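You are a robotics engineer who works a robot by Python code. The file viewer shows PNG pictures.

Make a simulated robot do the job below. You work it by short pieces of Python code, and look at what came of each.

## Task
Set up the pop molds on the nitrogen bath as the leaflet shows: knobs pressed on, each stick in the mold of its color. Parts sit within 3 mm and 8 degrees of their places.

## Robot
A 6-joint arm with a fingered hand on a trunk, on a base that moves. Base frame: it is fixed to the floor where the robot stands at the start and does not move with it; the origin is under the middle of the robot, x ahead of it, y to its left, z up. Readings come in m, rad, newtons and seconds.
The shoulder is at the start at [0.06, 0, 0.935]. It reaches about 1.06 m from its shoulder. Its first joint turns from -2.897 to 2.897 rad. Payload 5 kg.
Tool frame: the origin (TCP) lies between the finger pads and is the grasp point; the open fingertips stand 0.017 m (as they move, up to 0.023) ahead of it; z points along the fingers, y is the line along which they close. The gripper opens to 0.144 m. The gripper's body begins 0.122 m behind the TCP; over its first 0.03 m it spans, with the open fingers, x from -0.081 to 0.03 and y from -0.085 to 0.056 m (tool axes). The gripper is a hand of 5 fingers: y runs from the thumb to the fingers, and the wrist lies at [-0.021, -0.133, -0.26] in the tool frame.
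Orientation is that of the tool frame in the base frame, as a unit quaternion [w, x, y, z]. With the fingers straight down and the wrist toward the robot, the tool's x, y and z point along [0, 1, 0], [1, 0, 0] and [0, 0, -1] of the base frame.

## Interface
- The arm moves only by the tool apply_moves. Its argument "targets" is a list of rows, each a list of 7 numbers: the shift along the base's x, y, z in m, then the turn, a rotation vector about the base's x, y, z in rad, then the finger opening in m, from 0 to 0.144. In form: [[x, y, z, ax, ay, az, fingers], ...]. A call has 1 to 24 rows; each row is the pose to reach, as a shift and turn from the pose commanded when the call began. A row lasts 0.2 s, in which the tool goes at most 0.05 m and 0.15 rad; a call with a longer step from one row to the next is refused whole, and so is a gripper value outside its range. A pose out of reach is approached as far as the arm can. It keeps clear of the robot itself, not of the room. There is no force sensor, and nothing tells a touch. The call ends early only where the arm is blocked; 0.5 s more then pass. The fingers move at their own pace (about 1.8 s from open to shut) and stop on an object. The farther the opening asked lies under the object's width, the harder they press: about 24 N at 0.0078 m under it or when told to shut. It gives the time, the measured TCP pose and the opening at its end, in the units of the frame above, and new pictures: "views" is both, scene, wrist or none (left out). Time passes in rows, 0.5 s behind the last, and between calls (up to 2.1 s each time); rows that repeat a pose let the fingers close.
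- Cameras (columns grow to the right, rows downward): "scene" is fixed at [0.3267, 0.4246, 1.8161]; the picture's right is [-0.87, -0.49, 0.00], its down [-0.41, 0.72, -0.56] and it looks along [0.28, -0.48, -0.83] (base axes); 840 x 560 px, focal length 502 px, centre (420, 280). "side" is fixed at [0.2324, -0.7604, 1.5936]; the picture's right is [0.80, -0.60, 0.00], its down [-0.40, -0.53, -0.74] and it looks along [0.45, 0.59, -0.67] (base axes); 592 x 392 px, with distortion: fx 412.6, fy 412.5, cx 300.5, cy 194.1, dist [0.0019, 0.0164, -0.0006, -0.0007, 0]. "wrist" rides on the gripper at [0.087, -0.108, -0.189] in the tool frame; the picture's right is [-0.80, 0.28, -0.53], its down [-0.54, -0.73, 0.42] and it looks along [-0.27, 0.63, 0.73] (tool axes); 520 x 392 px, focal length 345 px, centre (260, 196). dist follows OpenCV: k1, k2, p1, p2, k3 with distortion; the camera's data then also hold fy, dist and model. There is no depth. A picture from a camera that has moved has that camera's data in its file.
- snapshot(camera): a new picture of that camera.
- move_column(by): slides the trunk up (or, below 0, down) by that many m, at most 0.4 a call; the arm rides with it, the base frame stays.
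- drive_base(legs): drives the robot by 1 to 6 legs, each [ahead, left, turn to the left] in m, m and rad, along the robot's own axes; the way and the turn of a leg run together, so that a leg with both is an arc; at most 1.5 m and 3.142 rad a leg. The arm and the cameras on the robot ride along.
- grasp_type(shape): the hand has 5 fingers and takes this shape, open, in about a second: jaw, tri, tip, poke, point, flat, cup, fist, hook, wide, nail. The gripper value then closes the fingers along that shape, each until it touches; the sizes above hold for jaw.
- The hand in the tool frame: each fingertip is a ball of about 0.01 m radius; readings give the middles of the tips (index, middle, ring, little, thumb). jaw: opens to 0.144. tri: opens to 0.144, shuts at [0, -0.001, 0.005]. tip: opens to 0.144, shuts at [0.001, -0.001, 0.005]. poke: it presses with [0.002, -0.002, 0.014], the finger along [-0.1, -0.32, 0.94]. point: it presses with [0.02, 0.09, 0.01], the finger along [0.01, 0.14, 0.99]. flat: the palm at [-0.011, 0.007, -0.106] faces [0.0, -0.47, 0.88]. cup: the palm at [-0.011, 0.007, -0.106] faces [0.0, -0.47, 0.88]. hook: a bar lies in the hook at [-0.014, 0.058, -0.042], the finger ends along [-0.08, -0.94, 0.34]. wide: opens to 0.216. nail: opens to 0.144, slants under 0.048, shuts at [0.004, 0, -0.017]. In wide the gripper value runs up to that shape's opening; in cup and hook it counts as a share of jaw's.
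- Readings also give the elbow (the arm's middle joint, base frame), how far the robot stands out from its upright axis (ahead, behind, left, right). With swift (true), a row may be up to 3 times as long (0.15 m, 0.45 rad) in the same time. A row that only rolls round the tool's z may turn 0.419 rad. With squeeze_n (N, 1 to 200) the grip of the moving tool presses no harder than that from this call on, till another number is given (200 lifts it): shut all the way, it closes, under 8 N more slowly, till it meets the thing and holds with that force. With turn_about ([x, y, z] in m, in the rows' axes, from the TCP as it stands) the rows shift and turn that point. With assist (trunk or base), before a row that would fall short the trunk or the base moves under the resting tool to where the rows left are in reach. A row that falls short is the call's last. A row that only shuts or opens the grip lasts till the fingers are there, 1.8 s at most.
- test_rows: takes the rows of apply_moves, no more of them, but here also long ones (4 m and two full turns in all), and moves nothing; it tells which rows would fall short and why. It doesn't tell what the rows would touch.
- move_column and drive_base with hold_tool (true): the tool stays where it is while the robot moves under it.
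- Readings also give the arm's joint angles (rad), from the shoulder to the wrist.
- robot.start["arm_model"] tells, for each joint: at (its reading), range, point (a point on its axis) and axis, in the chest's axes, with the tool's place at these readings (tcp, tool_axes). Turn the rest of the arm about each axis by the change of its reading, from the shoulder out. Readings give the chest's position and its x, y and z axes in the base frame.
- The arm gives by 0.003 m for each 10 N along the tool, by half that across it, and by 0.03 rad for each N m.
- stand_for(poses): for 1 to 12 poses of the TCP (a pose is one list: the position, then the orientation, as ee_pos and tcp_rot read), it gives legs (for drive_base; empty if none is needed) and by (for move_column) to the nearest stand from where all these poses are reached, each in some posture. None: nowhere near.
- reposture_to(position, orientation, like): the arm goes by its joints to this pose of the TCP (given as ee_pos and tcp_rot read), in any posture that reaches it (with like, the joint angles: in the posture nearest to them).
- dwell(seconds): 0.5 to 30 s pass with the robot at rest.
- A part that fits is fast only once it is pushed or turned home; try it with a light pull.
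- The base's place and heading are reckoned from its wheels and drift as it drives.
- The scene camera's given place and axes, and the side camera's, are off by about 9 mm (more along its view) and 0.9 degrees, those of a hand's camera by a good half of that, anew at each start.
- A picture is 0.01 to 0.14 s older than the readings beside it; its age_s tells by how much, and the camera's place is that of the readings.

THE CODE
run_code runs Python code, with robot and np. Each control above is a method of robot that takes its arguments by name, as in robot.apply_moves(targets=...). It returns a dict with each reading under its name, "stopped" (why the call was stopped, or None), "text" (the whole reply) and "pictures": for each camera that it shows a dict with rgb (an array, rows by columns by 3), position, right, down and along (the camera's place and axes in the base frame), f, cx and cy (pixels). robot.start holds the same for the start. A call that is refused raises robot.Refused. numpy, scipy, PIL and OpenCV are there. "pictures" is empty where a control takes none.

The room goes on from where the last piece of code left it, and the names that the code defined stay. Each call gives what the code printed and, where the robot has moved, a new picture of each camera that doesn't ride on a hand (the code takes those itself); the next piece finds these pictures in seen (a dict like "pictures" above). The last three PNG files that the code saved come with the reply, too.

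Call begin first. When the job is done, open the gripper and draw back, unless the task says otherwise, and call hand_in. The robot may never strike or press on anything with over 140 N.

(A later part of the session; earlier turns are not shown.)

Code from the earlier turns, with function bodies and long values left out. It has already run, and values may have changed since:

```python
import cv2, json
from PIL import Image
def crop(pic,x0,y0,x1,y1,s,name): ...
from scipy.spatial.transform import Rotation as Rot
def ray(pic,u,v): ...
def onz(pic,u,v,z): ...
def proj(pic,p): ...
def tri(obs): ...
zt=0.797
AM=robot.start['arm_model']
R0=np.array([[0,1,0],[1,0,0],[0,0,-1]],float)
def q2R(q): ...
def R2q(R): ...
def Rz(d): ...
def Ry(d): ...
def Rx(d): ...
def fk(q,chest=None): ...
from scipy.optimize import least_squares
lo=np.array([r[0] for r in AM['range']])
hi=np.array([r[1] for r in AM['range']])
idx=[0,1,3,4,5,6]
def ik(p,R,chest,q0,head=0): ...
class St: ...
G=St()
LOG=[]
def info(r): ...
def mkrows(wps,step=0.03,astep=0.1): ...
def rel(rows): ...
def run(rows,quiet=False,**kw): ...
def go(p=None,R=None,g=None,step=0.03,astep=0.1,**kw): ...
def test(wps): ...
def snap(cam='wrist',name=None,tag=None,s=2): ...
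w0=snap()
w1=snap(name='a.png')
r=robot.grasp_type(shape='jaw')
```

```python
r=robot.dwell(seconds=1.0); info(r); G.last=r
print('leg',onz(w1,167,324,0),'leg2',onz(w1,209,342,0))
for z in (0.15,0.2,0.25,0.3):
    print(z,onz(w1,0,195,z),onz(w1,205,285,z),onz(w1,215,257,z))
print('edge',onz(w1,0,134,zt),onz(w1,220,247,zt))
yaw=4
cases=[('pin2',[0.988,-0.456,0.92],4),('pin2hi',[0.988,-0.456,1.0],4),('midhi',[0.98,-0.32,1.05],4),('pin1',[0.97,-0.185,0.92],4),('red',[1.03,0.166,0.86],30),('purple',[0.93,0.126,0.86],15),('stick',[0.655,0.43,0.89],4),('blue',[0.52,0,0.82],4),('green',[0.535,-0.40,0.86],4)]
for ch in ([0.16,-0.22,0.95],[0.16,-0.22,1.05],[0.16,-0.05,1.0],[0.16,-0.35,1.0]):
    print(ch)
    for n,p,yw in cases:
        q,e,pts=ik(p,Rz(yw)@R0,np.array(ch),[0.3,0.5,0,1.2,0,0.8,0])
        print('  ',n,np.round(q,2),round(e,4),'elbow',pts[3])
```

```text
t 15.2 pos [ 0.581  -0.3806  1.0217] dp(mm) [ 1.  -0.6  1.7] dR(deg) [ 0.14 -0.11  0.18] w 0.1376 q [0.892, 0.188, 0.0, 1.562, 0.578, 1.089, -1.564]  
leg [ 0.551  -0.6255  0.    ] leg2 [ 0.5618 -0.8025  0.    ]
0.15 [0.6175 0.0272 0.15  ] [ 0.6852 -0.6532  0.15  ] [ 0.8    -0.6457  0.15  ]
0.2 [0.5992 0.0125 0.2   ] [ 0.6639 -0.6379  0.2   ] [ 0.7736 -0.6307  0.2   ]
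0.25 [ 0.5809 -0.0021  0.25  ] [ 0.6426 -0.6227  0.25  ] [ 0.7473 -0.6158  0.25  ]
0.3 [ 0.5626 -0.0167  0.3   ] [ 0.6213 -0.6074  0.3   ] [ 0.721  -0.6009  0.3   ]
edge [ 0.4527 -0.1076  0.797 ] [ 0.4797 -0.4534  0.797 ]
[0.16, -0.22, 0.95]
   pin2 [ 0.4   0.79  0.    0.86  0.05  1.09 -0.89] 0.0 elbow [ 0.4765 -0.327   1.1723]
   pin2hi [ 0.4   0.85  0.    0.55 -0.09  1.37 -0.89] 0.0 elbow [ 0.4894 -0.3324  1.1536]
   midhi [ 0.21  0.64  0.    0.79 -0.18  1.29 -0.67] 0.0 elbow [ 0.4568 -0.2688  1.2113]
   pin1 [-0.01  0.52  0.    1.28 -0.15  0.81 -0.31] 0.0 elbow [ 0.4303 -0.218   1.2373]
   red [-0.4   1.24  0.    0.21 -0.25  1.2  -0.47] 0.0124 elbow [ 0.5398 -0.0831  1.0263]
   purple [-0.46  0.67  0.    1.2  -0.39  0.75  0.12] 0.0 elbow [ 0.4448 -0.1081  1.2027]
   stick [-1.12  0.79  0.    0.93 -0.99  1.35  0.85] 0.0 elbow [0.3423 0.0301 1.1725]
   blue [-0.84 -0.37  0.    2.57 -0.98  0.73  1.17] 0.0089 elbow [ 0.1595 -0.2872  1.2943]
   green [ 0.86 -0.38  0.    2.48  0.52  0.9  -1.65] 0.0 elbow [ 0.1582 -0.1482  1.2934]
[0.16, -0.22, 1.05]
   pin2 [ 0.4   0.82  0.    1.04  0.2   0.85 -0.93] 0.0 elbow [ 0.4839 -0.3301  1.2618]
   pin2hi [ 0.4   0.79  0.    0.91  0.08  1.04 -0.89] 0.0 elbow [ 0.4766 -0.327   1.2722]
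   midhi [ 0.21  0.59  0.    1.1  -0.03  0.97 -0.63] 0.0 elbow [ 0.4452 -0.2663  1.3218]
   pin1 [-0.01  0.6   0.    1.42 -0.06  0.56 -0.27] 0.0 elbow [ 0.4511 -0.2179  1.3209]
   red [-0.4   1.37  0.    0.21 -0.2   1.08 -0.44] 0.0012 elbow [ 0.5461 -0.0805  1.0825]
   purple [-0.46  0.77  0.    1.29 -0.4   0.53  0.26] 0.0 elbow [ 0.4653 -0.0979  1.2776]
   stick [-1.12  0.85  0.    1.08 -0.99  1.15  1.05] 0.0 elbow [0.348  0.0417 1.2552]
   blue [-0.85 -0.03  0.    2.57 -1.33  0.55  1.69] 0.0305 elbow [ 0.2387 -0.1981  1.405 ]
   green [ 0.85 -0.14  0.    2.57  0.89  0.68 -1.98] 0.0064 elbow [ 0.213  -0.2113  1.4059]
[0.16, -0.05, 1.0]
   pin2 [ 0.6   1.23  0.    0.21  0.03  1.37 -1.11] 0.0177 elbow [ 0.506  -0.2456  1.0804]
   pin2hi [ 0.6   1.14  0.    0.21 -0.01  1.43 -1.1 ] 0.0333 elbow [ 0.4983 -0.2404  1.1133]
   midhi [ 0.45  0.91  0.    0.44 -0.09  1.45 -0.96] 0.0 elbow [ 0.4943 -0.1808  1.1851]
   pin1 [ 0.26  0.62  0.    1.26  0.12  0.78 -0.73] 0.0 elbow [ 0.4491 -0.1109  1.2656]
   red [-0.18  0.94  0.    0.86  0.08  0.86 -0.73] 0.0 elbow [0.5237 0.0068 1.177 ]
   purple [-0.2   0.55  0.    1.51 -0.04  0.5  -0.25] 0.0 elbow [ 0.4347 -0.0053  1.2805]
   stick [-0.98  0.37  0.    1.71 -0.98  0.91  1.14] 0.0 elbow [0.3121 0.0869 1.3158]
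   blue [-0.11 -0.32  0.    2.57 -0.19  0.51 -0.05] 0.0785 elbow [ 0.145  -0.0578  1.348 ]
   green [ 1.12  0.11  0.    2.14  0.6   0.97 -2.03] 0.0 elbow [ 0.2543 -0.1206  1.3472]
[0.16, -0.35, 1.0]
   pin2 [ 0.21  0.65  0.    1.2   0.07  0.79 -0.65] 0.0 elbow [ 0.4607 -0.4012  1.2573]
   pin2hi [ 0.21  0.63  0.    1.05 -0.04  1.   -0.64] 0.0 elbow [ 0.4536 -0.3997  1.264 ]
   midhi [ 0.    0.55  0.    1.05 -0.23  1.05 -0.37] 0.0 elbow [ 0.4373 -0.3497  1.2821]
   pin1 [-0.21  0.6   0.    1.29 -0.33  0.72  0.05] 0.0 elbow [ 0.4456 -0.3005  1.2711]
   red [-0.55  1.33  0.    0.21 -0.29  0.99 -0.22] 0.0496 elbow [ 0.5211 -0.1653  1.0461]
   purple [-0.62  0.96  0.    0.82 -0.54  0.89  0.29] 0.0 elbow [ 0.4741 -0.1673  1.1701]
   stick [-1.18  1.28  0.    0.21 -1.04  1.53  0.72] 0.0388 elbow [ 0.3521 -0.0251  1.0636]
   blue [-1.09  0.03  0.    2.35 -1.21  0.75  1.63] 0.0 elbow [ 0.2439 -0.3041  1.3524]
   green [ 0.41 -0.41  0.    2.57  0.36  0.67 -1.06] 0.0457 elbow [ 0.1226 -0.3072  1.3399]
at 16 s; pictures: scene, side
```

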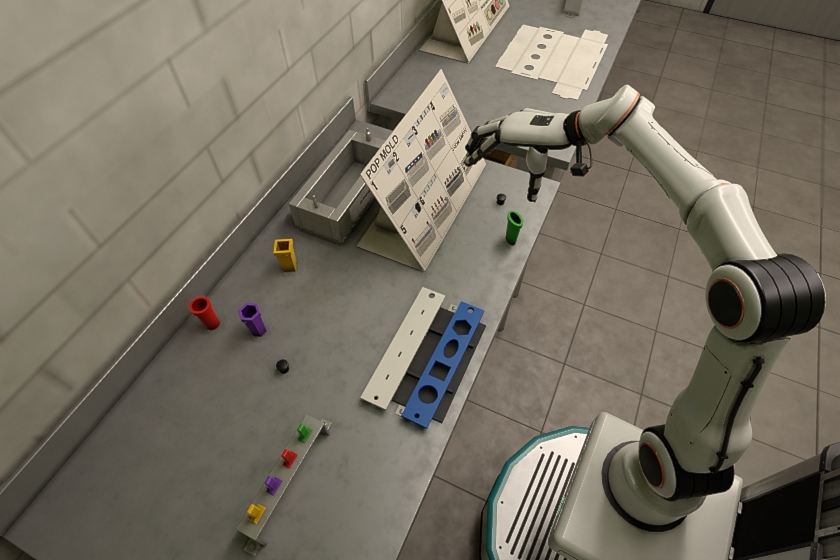

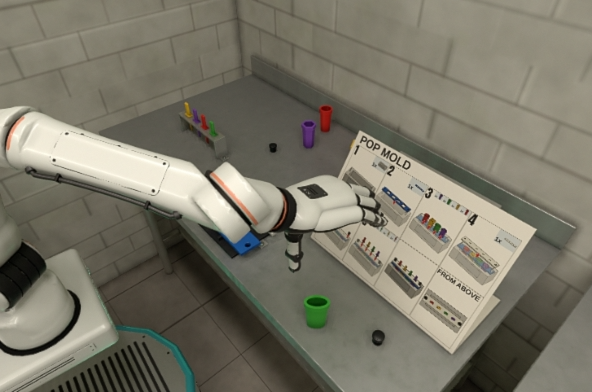

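```python
CAMOFF=np.array([0.087,-0.108,-0.189])
# obstacles as point clouds
def quadpts(a,b,c,d,n=22):
    a,b,c,d=map(np.array,(a,b,c,d));s=np.linspace(0,1,n)
    return np.array([(a*(1-u)+b*u)*(1-v)+(d*(1-u)+c*u)*v for u in s for v in s])
OB={'leaflet':quadpts([0.827,-0.194,1.059],[0.857,-0.612,1.059],[0.707,-0.621,0.797],[0.677,-0.203,0.797],30)}
def segd(P,a,b):
    t=np.clip((P-a)@(b-a)/((b-a)@(b-a)),0,1); return np.linalg.norm(P-a-np.outer(t,b-a),axis=1)
def clear(p,R,ob='leaflet',elbow=None):
    Pt=(OB[ob]-p)@R
    lo_=np.array([-0.082,-0.094,-0.184]);hi_=np.array([0.034,0.103,0.016])
    d1=np.linalg.norm(np.maximum(0,np.maximum(lo_-Pt,Pt-hi_)),axis=1).min()
    d2=segd(Pt,CAMOFF,np.array([0.02,-0.09,-0.2])).min()-0.03
    d3=segd(Pt,np.array([-0.021,-0.133,-0.26]),np.array([-0.021,-0.06,-0.165])).min()-0.06
    out=[d1,d2,d3]
    if elbow is not None: out.append(segd(OB[ob],p+R@np.array([-0.021,-0.133,-0.26]),elbow).min()-0.06)
    return np.round(out,3)
def sheet(pics,name,cols=3,s=1):
    h,w=pics[0]['rgb'].shape[:2];rows=(len(pics)+cols-1)//cols
    im=np.zeros((rows*h,cols*w,3),np.uint8)
    for i,p in enumerate(pics):
        t=p['rgb'].copy();cv2.putText(t,str(p.get('id','')),(w-60,h-12),0,0.8,(255,255,0),2)
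        im[i//cols*h:(i//cols+1)*h,i%cols*w:(i%cols+1)*w]=t
    Image.fromarray(im).resize((int(cols*w*s),int(rows*h*s)),Image.BICUBIC).save(name)
def lookpose(target,R,dist,uv=(150,170)):
    # TCP place such that target shows at pixel uv at that distance
    Rc=np.array([w0['right'],w0['down'],w0['along']]).T; Rc=q2R(w0['tcp_rot']).T@Rc
    d=Rc@np.array([(uv[0]-260)/344.8,(uv[1]-196)/344.8,1]);d/=np.linalg.norm(d)
    return np.array(target)-R@(CAMOFF+d*dist)
tg=[0.565,0.0,0.82]
views=[]
for yw,pt,rl,dist in [(0,0,0,0.42),(-30,0,0,0.42),(-55,0,0,0.40),(-30,20,0,0.40),(0,25,0,0.40),(25,15,0,0.42),(35,0,-15,0.42),(0,10,-25,0.42),(0,10,20,0.42)]:
    R=Rz(yw)@Ry(pt)@Rx(rl)@R0; p=lookpose(tg,R,dist,(160,180))
    q,e,pts=ik(p,R,np.array([0,0,0.935]),[0.3,0.0,0,1.8,0,0.8,0])
    print(yw,pt,rl,p,np.round(q,2),round(e,4),clear(p,R)); views.append((p,R))
```

```text
0 0 0 [ 0.4404 -0.0832  0.9807] [ 0.4  -0.52  0.    2.24  0.06  0.99 -0.81] 0.0 [0.202 0.463 0.381]
-30 0 0 [ 0.4155 -0.0098  0.9807] [-0.16 -0.64  0.    2.31 -0.79  1.17  0.53] 0.0 [0.271 0.508 0.437]
-55 0 0 [0.4316 0.0451 0.9641] [-0.47 -0.39  0.    2.18 -1.12  1.56  1.14] 0.0 [0.28  0.507 0.448]
-30 20 0 [ 0.4736 -0.0435  0.9942] [ 0.12 -0.22  0.    1.89 -0.53  1.41  0.03] 0.0 [0.212 0.395 0.334]
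0 25 0 [ 0.523  -0.0834  0.9985] [ 0.23  0.04  0.    1.62 -0.39  1.52 -0.68] 0.0 [0.134 0.334 0.26 ]
25 15 0 [ 0.5288 -0.1087  1.0075] [ 0.35 -0.    0.    1.66 -0.13  1.45 -1.27] 0.0 [0.121 0.356 0.27 ]
35 0 -15 [ 0.4852 -0.1032  0.9968] [ 0.46 -0.36  0.    2.09  0.26  1.1  -1.68] 0.0 [0.176 0.439 0.349]
0 10 -25 [ 0.4737 -0.0075  1.0197] [-0.25 -0.33  0.    1.99 -0.88  1.31 -0.15] 0.0 [0.226 0.49  0.404]
0 10 20 [ 0.4636 -0.1331  0.9623] [ 0.66 -0.14  0.    1.98  0.2   1.35 -1.1 ] 0.0 [0.156 0.388 0.314]
at 16 s; pictures: none, as the robot has not moved
```

```python
go([0.50,-0.25,1.05],Ry(-5)@R0)
cal=[]
for p,R in views:
    go(p,R,quiet=True); r=robot.dwell(seconds=0.6); G.last=r; info(r)
    cal.append(snap(tag='cal'))
sheet(cal,'a.png')
```

```text
t 19.8 pos [ 0.5015 -0.2501  1.0516] dp(mm) [ 1.5 -0.1  1.6] dR(deg) [-0.   -0.02  0.08] w 0.1376 q [0.763, -0.164, 0.0, 1.808, 0.26, 1.178, -1.281]  
t 21.7 pos [ 0.458  -0.1318  1.0026] dp(mm) [ 17.6 -48.6  21.9] dR(deg) [-0.16 -1.62 -0.16] w 0.1376 q [0.534, -0.433, 0.0, 2.133, 0.143, 1.031, -0.983]  
time: 21.7
ee_pos: [0.458, -0.1318, 1.0026]
tcp_rot: [0.011, 0.708, 0.706, 0.009]
gripper_width: 0.1376
shape: jaw
fingertips: [[0.0085, 0.0772, 0.0066], [-0.0162, 0.0818, 0.0066], [-0.0392, 0.0818, 0.0002], [-0.0619, 0.0801, -0.0269], [-0.0004, -0.083, 0.0033]]
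joint angles: [0.534, -0.433, 0.0, 2.133, 0.143, 1.031, -0.983]
elbow: [-0.0356, 0.0591, 1.2751]
out of reach, approached as far as the arm can: row 6 (row 6: the arm would meet the robot's body; short by 0.029 m and 0.017 rad)
joints allow a turn about the tool's z of: [2.967, -1.571]
trunk travel left (down, up): [-0.344, 0.246]
robot x, y, heading: [0.0046, 0.0016, -0.004]
stands out: [0.564, 0.319, 0.319, 0.319]
chest position: [0.0006, -0.0004, 0.9347]
chest axes: [[1.0, 0.0, -0.0002], [0.0, 1.0, -0.0002], [0.0002, 0.0002, 1.0]]
Traceback (most recent call last):
  File "code10", line 5, in <module>
    go(p,R,quiet=True); r=robot.dwell(seconds=0.6); G.last=r; info(r)
    ~~^^^^^^^^^^^^^^^^
  File "code6", line 28, in go
    def go(p=None,R=None,g=None,step=0.03,astep=0.1,**kw): return run(mkrows([(p,R,g)],step,astep),**kw)
                                                                  ~~~^^^^^^^^^^^^^^^^^^^^^^^^^^^^^^^^^^^
  File "code6", line 25, in run
    info(r);print(r['text']); G.p=np.array(r['ee_pos']);G.R=q2R(r['tcp_rot']); raise RuntimeError('stopped')
                                                                               ^^^^^^^^^^^^^^^^^^^^^^^^^^^^^
RuntimeError: stopped
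at 22 s; pictures: scene, side
```

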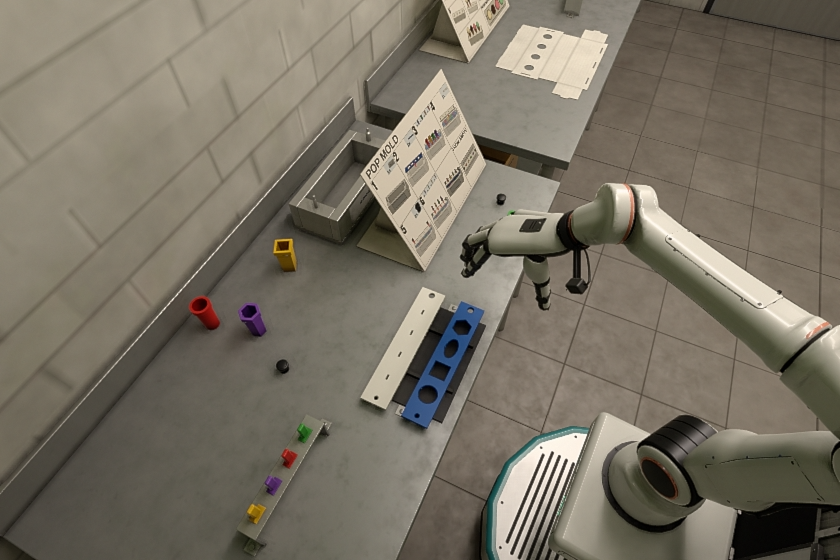

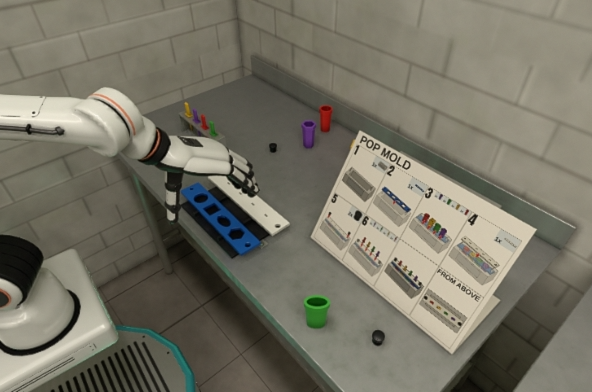

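```python
def sync(r):
    G.last=r; G.p=np.array(r['ee_pos']); G.R=q2R(r['tcp_rot'])
r=robot.move_column(by=0.10); print(r['text']); sync(r)
for p,R in views:
    t=robot.test_rows(targets=rel([(p,R,G.g)])); print(t['text'][:300]); 
print(t.keys())
```

```text
time: 25.8
ee_pos: [0.457, -0.1326, 1.1016]
tcp_rot: [0.009, 0.708, 0.706, 0.009]
gripper_width: 0.1376
shape: jaw
fingertips: [[0.0085, 0.0772, 0.0066], [-0.0162, 0.0818, 0.0066], [-0.0392, 0.0818, 0.0002], [-0.0619, 0.0801, -0.0269], [-0.0004, -0.083, 0.0033]]
joint angles: [0.538, -0.431, 0.0, 2.133, 0.147, 1.035, -0.988]
elbow: [-0.0378, 0.0603, 1.3715]
trunk travel left (down, up): [-0.444, 0.146]
robot x, y, heading: [0.0046, 0.0016, -0.004]
stands out: [0.563, 0.319, 0.319, 0.319]
chest position: [0.0013, -0.0001, 1.0348]
chest axes: [[1.0, 0.0, -0.0001], [0.0, 1.0, -0.0002], [0.0001, 0.0002, 1.0]]
would fall short: row 1 (row 1: the arm would meet the robot's body; short by 0.131 m and 0.017 rad; another posture of the arm reaches the last pose; with assist the robot looks for a place from which the rows are in reach)
fingertips at the last pose, as now bent (base frame): [[0.518, -0.075, 0.9
would fall short: row 1 (row 1: the arm would meet the robot's body; short by 0.089 m and 0.244 rad; the last pose is in reach with the trunk moved by -0.4 m; with assist the robot looks for a place from which the rows are in reach)
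fingertips at the last pose, as now bent (base frame): [[0.487, -0.
every row is in reach
fingertips at the last pose, as now bent (base frame): [[0.484, -0.013, 0.958], [0.467, -0.031, 0.958], [0.448, -0.044, 0.964], [0.428, -0.056, 0.991], [0.385, 0.113, 0.961]]
every row is in reach
fingertips at the last pose, as now bent (base frame): [[0.54, -0.071, 0.962], [0.532, -0.094, 0.96], [0.522, -0.115, 0.966], [0.517, -0.139, 0.992], [0.406, -0.004, 1.02]]
every row is in reach
fingertips at the last pose, as now bent (base frame): [[0.591, -0.075, 0.96], [0.596, -0.099, 0.958], [0.598, -0.122, 0.964], [0.608, -0.145, 0.989], [0.448, -0.083, 1.031]]
every row is in reach
fingertips at the last pose, as now bent (base frame): [[0.592, -0.07, 0.982], [0.607, -0.09, 0.98], [0.618, -0.11, 0.986], [0.632, -0.129, 1.013], [0.457, -0.143, 1.026]]
every row is in reach
fingertips at the last pose, as now bent (base frame): [[0.546, -0.053, 0.989], [0.563, -0.07, 0.995], [0.575, -0.086, 1.007], [0.582, -0.1, 1.039], [0.419, -0.151, 0.994]]
every row is in reach
fingertips at the last pose, as now bent (base frame): [[0.549, -0.002, 0.997], [0.556, -0.024, 1.007], [0.558, -0.042, 1.022], [0.562, -0.052, 1.056], [0.393, -0.009, 1.031]]
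every row is in reach
fingertips at the last pose, as now bent (base frame): [[0.54, -0.123, 0.946], [0.544, -0.146, 0.937], [0.543, -0.169, 0.935], [0.544, -0.2, 0.952], [0.382, -0.132, 0.974]]
dict_keys(['stopped', 'text', 'every row is in reach', 'fingertips at the last pose, as now bent (base frame)', 'pictures'])
at 29 s; pictures: scene, side
```

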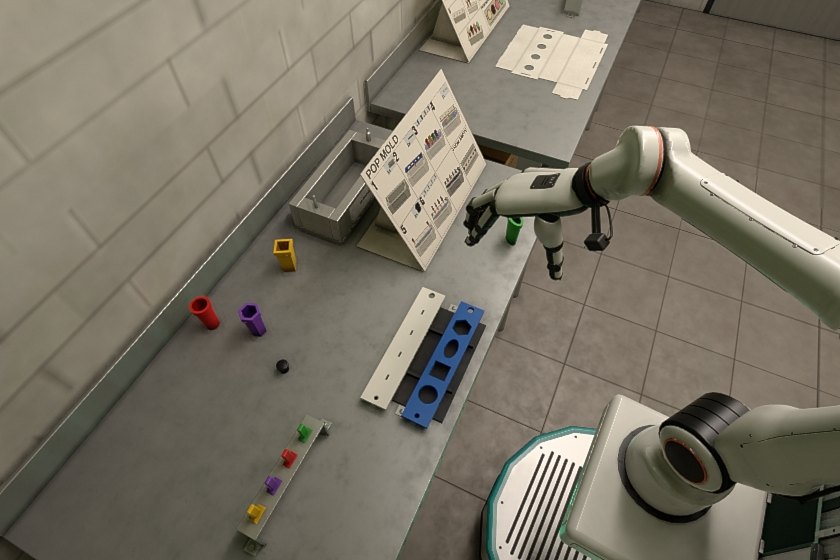

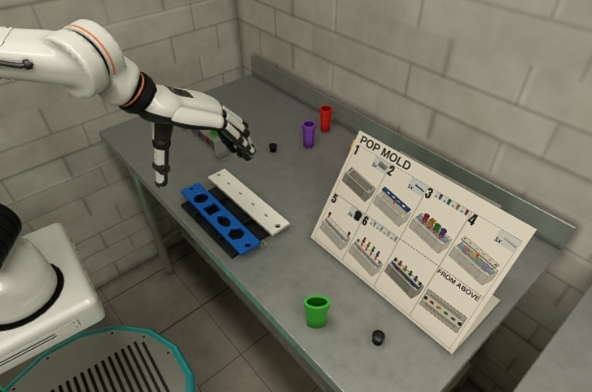

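```python
def ok(wps,verbose=False):
    t=robot.test_rows(targets=rel(wps)); good=t['text'].startswith('every row')
    if verbose or not good: print(t['text'].split('\n')[0][:330])
    return good
ch=np.array(G.last['chest position'])
mid=(np.array([0.6,-0.1,1.05]),R0,G.g)
for p in ([0.52,0,0.83],[0.50,0,0.83],[0.46,0,0.83],[0.42,0,0.83],[0.48,0,0.95],[0.44,0,0.95],[0.44,-0.08,0.98],[0.40,-0.1,0.95],[0.46,0,1.1],[0.4,-0.25,0.9],[0.36,-0.25,0.9]):
    q,e,pts=ik(p,R0,ch,[0.3,0.0,0,1.8,0,0.8,0]); print(p,np.round(q,2),ok([mid,(np.array(p),R0,G.g)]))
```

```text
[0.52, 0, 0.83] [ 0.07  0.01  0.    2.47  1.07  0.05 -1.14] True
[0.5, 0, 0.83] [ 0.07 -0.04  0.    2.53  1.2   0.05 -1.28] True
would fall short: row 2 (row 2: joint 3 at its end (1 is at the shoulder); short by 0.032 m and 0.0 rad; the last pose is in reach with the trunk moved by -0.1 m; with assist the robot looks for a place from which the rows are in reach)
[0.46, 0, 0.83] [ 0.08 -0.11  0.    2.57  0.53  0.11 -0.65] False
would fall short: row 2 (row 2: joint 3 at its end (1 is at the shoulder); short by 0.075 m and 0.0 rad; no clear posture reaches the last pose from here; it does with the base -0.071 m ahead and 0.071 to the left; it does with the tool turned by [0.0, 0.262, 0.0] rad about the base axes; with assist the robot looks for a place 
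[0.42, 0, 0.83] [ 0.1  -0.15  0.    2.57  0.26  0.24 -0.46] False
[0.48, 0, 0.95] [ 0.08 -0.36  0.    2.45 -0.    0.48 -0.29] True
[0.44, 0, 0.95] [ 0.09 -0.5   0.    2.55 -0.01  0.52 -0.31] True
[0.44, -0.08, 0.98] [ 0.39 -0.47  0.    2.45  0.25  0.69 -0.86] True
would fall short: row 2 (row 2: the arm would meet the robot's body; short by 0.014 m and 0.0 rad; the last pose is in reach with the trunk moved by -0.4 m; with assist the robot looks for a place from which the rows are in reach)
[0.4, -0.1, 0.95] [ 0.53 -0.53  0.    2.57  0.39  0.71 -1.11] False
[0.46, 0, 1.1] [ 0.08 -0.53  0.    2.2  -0.19  0.97 -0.37] True
[0.4, -0.25, 0.9] [ 0.92 -0.11  0.    2.37  0.69  0.77 -1.79] True
[0.36, -0.25, 0.9] [ 1.02 -0.18  0.    2.44  0.67  0.84 -1.88] True
at 36 s; pictures: scene, side
```

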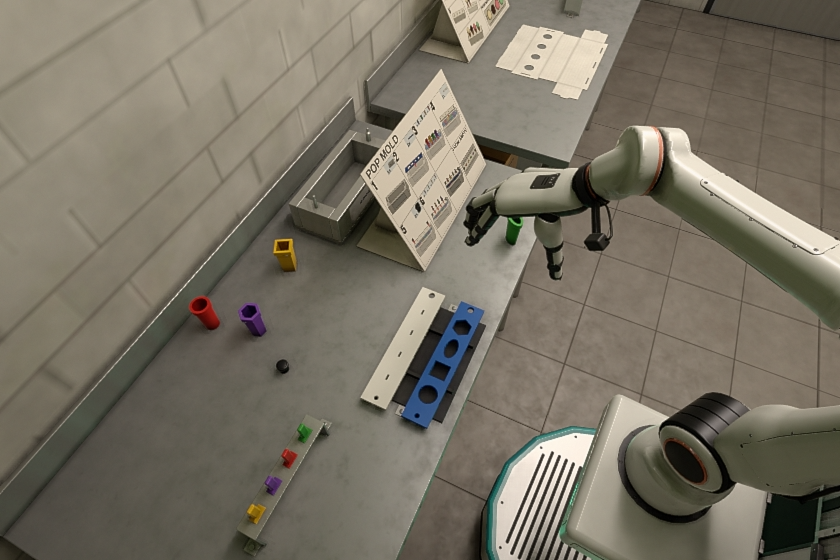

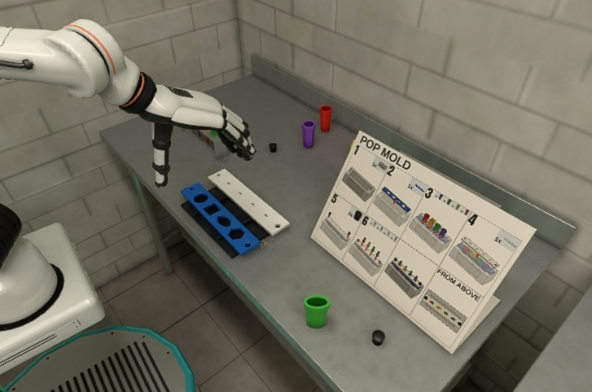

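```python
def path(wps,step=0.03,astep=0.1,check=True,settle=0.0,**kw):
    full=[];p,R,g=G.p,G.R,G.g
    for a,b,c in wps:
        p=p if a is None else np.array(a,float);R=R if b is None else b;g=g if c is None else c; full.append((p,R,g))
    if check and not ok(full): raise RuntimeError('not in reach')
    rows=mkrows(full,step,astep); rows+= [rows[-1]]*int(round(settle/0.2))
    return run(rows,**kw)
def go(p=None,R=None,g=None,**kw): return path([(p,R,g)],**kw)
go([0.55,-0.10,1.05],R0)
cal=[]
vs=[(np.array([0.47,-0.07,0.97]),R0)]+views[2:]
vs.insert(1,(np.array([0.47,0.0,0.96]),Rz(-30)@R0))
for p,R in vs:
    try:
        go(p,R,settle=0.6); cal.append(snap(tag='cal'))
    except RuntimeError as e: print(e)
sheet(cal,'a.png')
```

```text
t 39.7 pos [ 0.5524 -0.1005  1.0502] dp(mm) [ 2.4 -0.5  0.2] dR(deg) [-0.08  0.24  0.16] w 0.1376 q [0.326, -0.178, 0.0, 2.033, 0.099, 0.808, -0.721]  
t 41.8 pos [ 0.4722 -0.0711  0.9707] dp(mm) [ 2.2 -1.1  0.7] dR(deg) [-0.   -0.16  0.16] w 0.1376 q [0.323, -0.372, 0.0, 2.405, 0.248, 0.604, -0.771]  
t 44.9 pos [ 0.4721 -0.0004  0.9585] dp(mm) [ 2.1 -0.4 -1.5] dR(deg) [-0.18 -0.37  0.16] w 0.1376 q [-0.168, -0.372, 0.0, 2.433, -0.874, 0.77, 0.944]  
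t 47.7 pos [0.4325 0.0449 0.9648] dp(mm) [ 0.9 -0.2  0.7] dR(deg) [-0.14  0.07 -0.09] w 0.1376 q [-0.473, -0.302, 0.0, 2.365, -1.098, 1.304, 1.419]  
t 50.9 pos [ 0.4756 -0.0429  0.9954] dp(mm) [2.  0.6 1.2] dR(deg) [0.08 0.03 0.2 ] w 0.1376 q [0.119, -0.175, 0.0, 2.096, -0.44, 1.114, 0.168]  
t 54.0 pos [ 0.5246 -0.0821  0.9976] dp(mm) [ 1.6  1.3 -0.9] dR(deg) [0.35 0.16 0.09] w 0.1376 q [0.23, 0.073, 0.0, 1.824, -0.278, 1.227, -0.595]  
t 56.9 pos [ 0.5313 -0.109   1.0077] dp(mm) [ 2.5 -0.3  0.2] dR(deg) [ 0.02 -0.02  0.12] w 0.1376 q [0.351, 0.028, 0.0, 1.868, 0.009, 1.162, -1.253]  
t 59.7 pos [ 0.4874 -0.103   0.9982] dp(mm) [2.2 0.2 1.4] dR(deg) [-0.1  -0.24  0.08] w 0.1376 q [0.454, -0.304, 0.0, 2.292, 0.473, 0.85, -1.808]  
t 63.0 pos [ 0.4745 -0.0064  1.0193] dp(mm) [ 0.8  1.1 -0.4] dR(deg) [0.01 0.07 0.09] w 0.1376 q [-0.251, -0.291, 0.0, 2.203, -0.881, 1.054, 0.086]  
t 66.6 pos [ 0.466  -0.133   0.9614] dp(mm) [ 2.4  0.1 -0.9] dR(deg) [ 0.13 -0.14  0.16] w 0.1376 q [0.656, -0.049, 0.0, 2.143, 0.377, 1.094, -1.189]
at 67 s; pictures: scene, side, a.png
```

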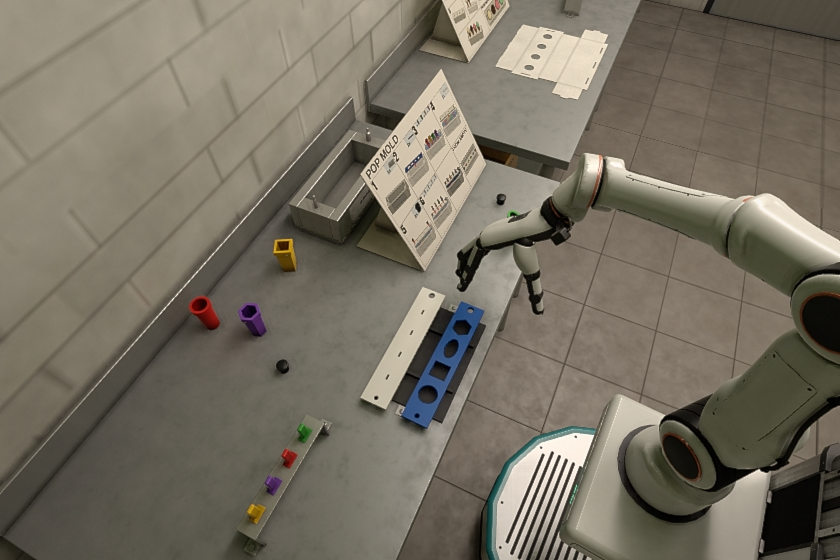

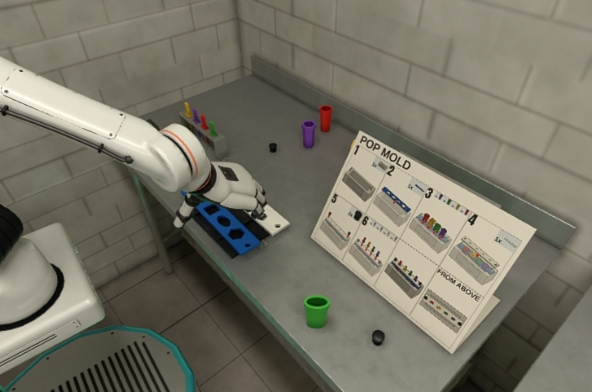

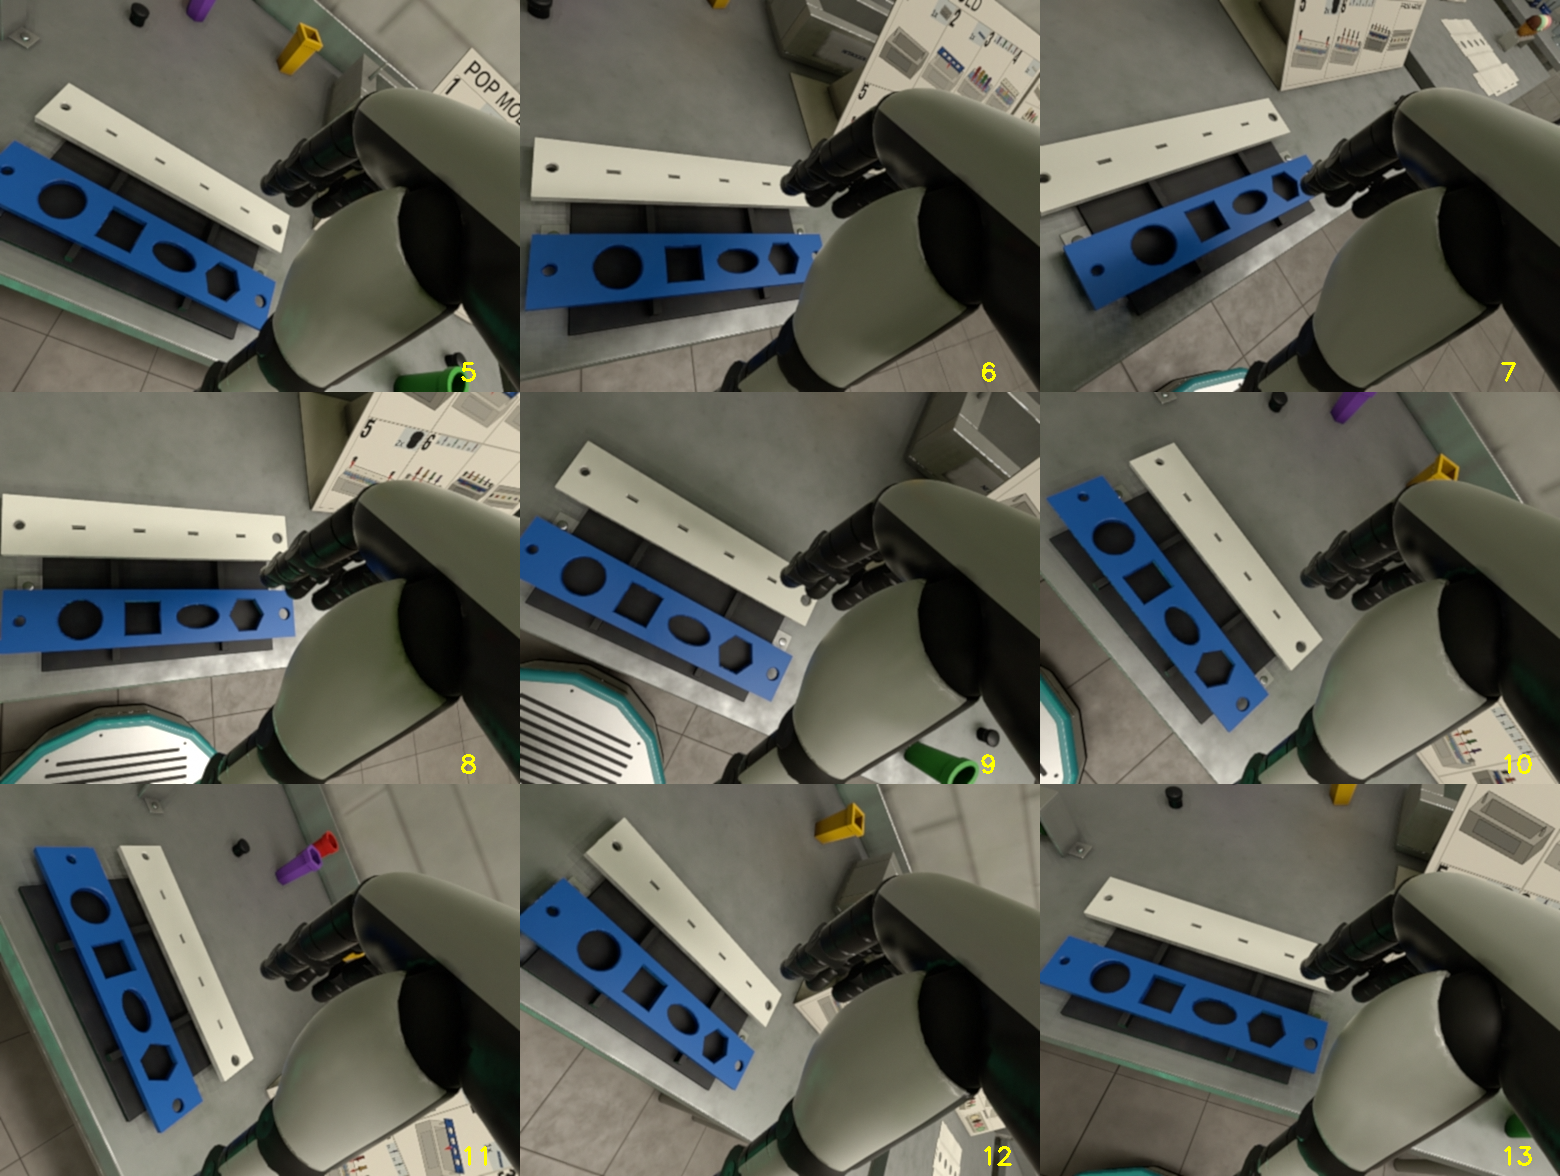

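```python
crop(cal[0],0,70,300,340,4.5,'a.png')
crop(cal[5],0,40,300,350,4,'b.png')
Rtc=[]
for p in cal:
    Rc=np.array([p['right'],p['down'],p['along']]).T; Rt=q2R(p['tcp_rot'])
    Rtc.append(Rt.T@Rc); print(Rt.T@(p['position']-np.array(p['ee_pos'])), Rot.from_matrix(Rtc[-1]).as_rotvec())
```

```text
[ 0.0879 -0.1098 -0.1885] [-0.6096  0.803   2.4802]
[ 0.0874 -0.1084 -0.1912] [-0.6105  0.7973  2.4841]
[ 0.0878 -0.1089 -0.189 ] [-0.6122  0.801   2.4806]
[ 0.0868 -0.1077 -0.1878] [-0.6101  0.8005  2.4851]
[ 0.0873 -0.1077 -0.1873] [-0.6145  0.8029  2.4818]
[ 0.0875 -0.1081 -0.1865] [-0.6144  0.8034  2.4821]
[ 0.0888 -0.1083 -0.1878] [-0.6069  0.8009  2.4843]
[ 0.0874 -0.1083 -0.1886] [-0.6103  0.8012  2.4804]
[ 0.0872 -0.1087 -0.1884] [-0.6118  0.8024  2.4853]
at 67 s; pictures: a.png, b.png
```

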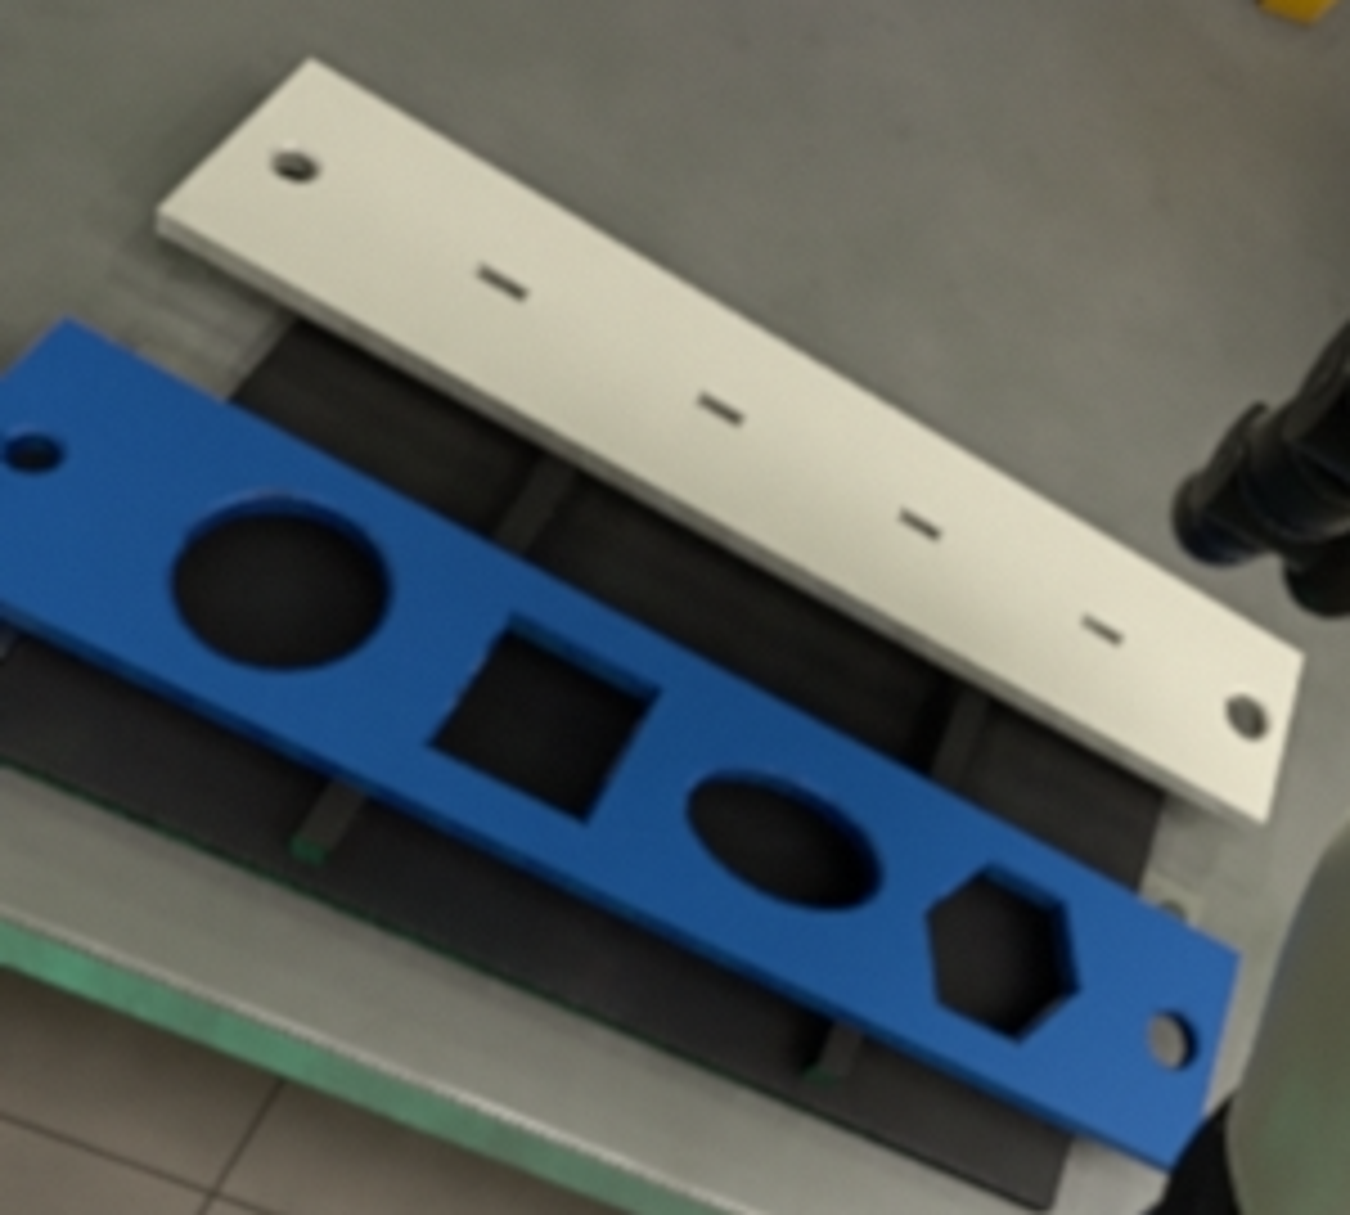

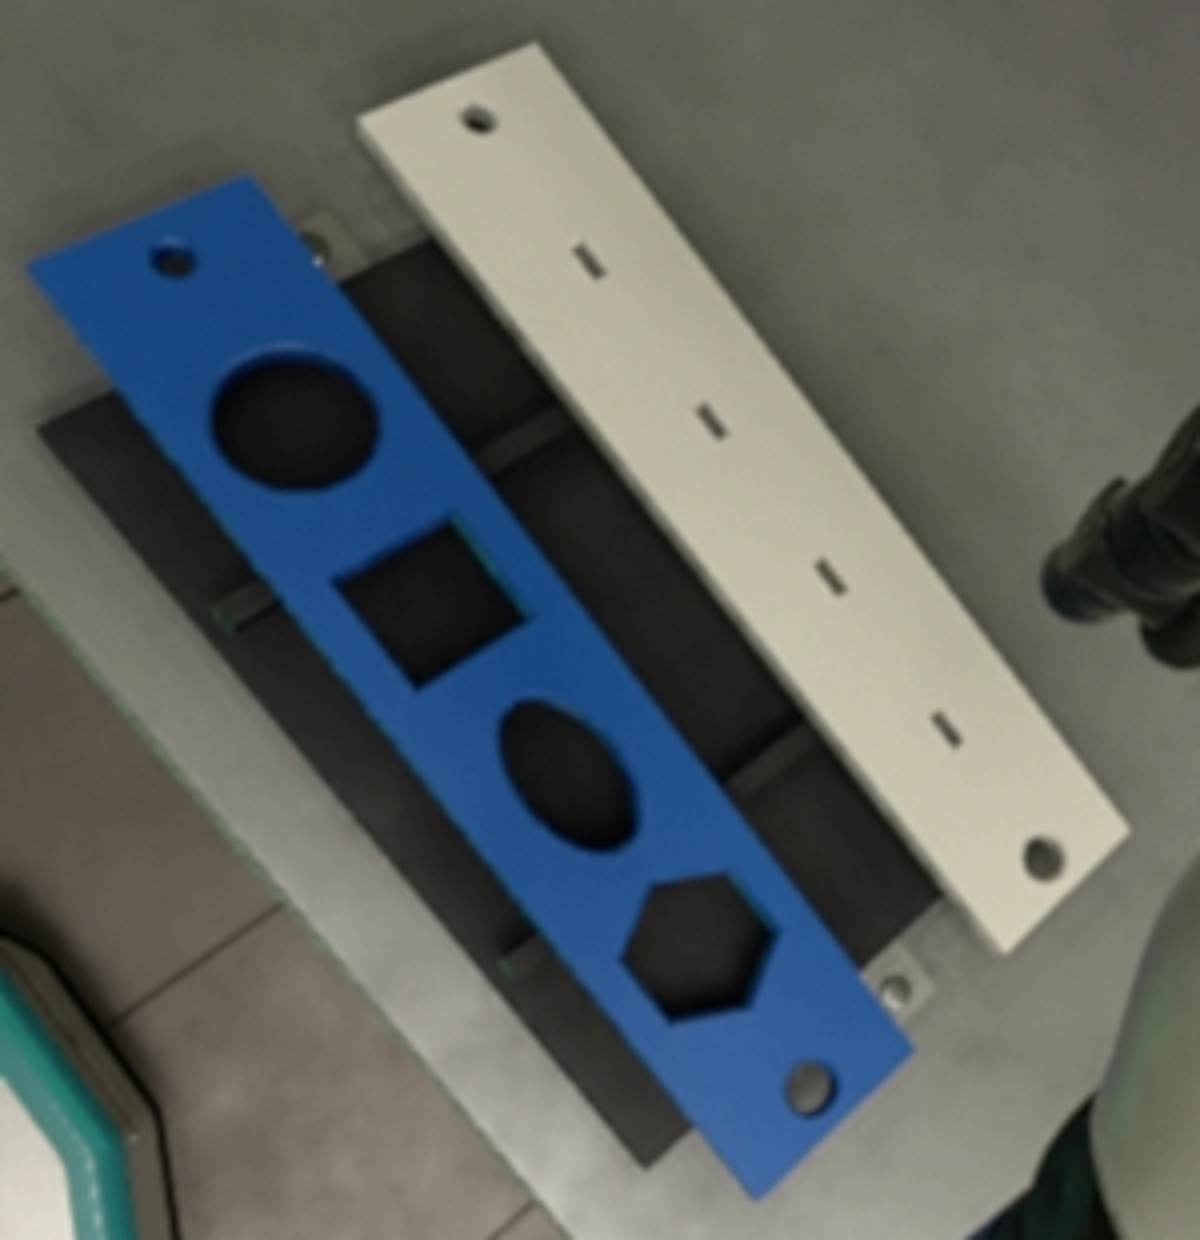

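```python
def camR(p): 
    M=np.array([p['right'],p['down'],p['along']]).T; return Rot.from_matrix(M).as_matrix()
Rtc0=Rot.from_matrix(np.array([p['cR'].T@camR(p) for p in cal])).mean().as_matrix()
Rtc1=Rot.from_matrix(np.array(Rtc)).mean().as_matrix()
print(Rtc1.T, np.degrees(Rot.from_matrix(Rtc0@Rtc1.T).as_rotvec()))
for p in cal:
    Rt=camR(p)@Rtc1.T; t=p['position']-Rt@np.array([0.0874,-0.1084,-0.1885])
    print(np.round((t-p['cp'])*1000,1),np.round(np.degrees(Rot.from_matrix(Rt@p['cR'].T).as_rotvec()),2),'  reading',np.round((np.array(p['ee_pos'])-p['cp'])*1000,1),np.round(np.degrees(Rot.from_matrix(q2R(p['tcp_rot'])@p['cR'].T).as_rotvec()),2))
```

```text
[[-0.7965  0.2839 -0.5339]
 [-0.5424 -0.7256  0.4235]
 [-0.2671  0.6269  0.7319]] [-0.0706 -0.0003 -0.1288]
[ 1.2 -0.2  0.8] [ 0.02 -0.21  0.32]   reading [ 2.2 -1.1  0.7] [-0.   -0.16  0.16]
[ 1.4 -0.1  0.9] [-0.1  -0.22  0.11]   reading [ 2.1 -0.4 -1.5] [-0.18 -0.37  0.16]
[0.9 0.2 1.3] [-0.19  0.15 -0.01]   reading [ 0.9 -0.2  0.7] [-0.14  0.07 -0.09]
[1.8 0.1 0.2] [0.14 0.06 0.08]   reading [2.  0.6 1.2] [0.08 0.03 0.2 ]
[ 2.1  0.7 -2.1] [0.23 0.06 0.11]   reading [ 1.6  1.3 -0.9] [0.35 0.16 0.09]
[ 2.8 -0.6 -1.5] [-0.03 -0.17  0.09]   reading [ 2.5 -0.3  0.2] [ 0.02 -0.02  0.12]
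[ 1.2  1.4 -0.2] [-0.   -0.07  0.07]   reading [2.2 0.2 1.4] [-0.1  -0.24  0.08]
[ 1.   1.3 -0.4] [0.01 0.14 0.21]   reading [ 0.8  1.1 -0.4] [0.01 0.07 0.09]
[ 2.  -0.1 -1. ] [ 0.15 -0.13 -0.  ]   reading [ 2.4  0.1 -0.9] [ 0.13 -0.14  0.16]
at 67 s; pictures: none, as the robot has not moved
```

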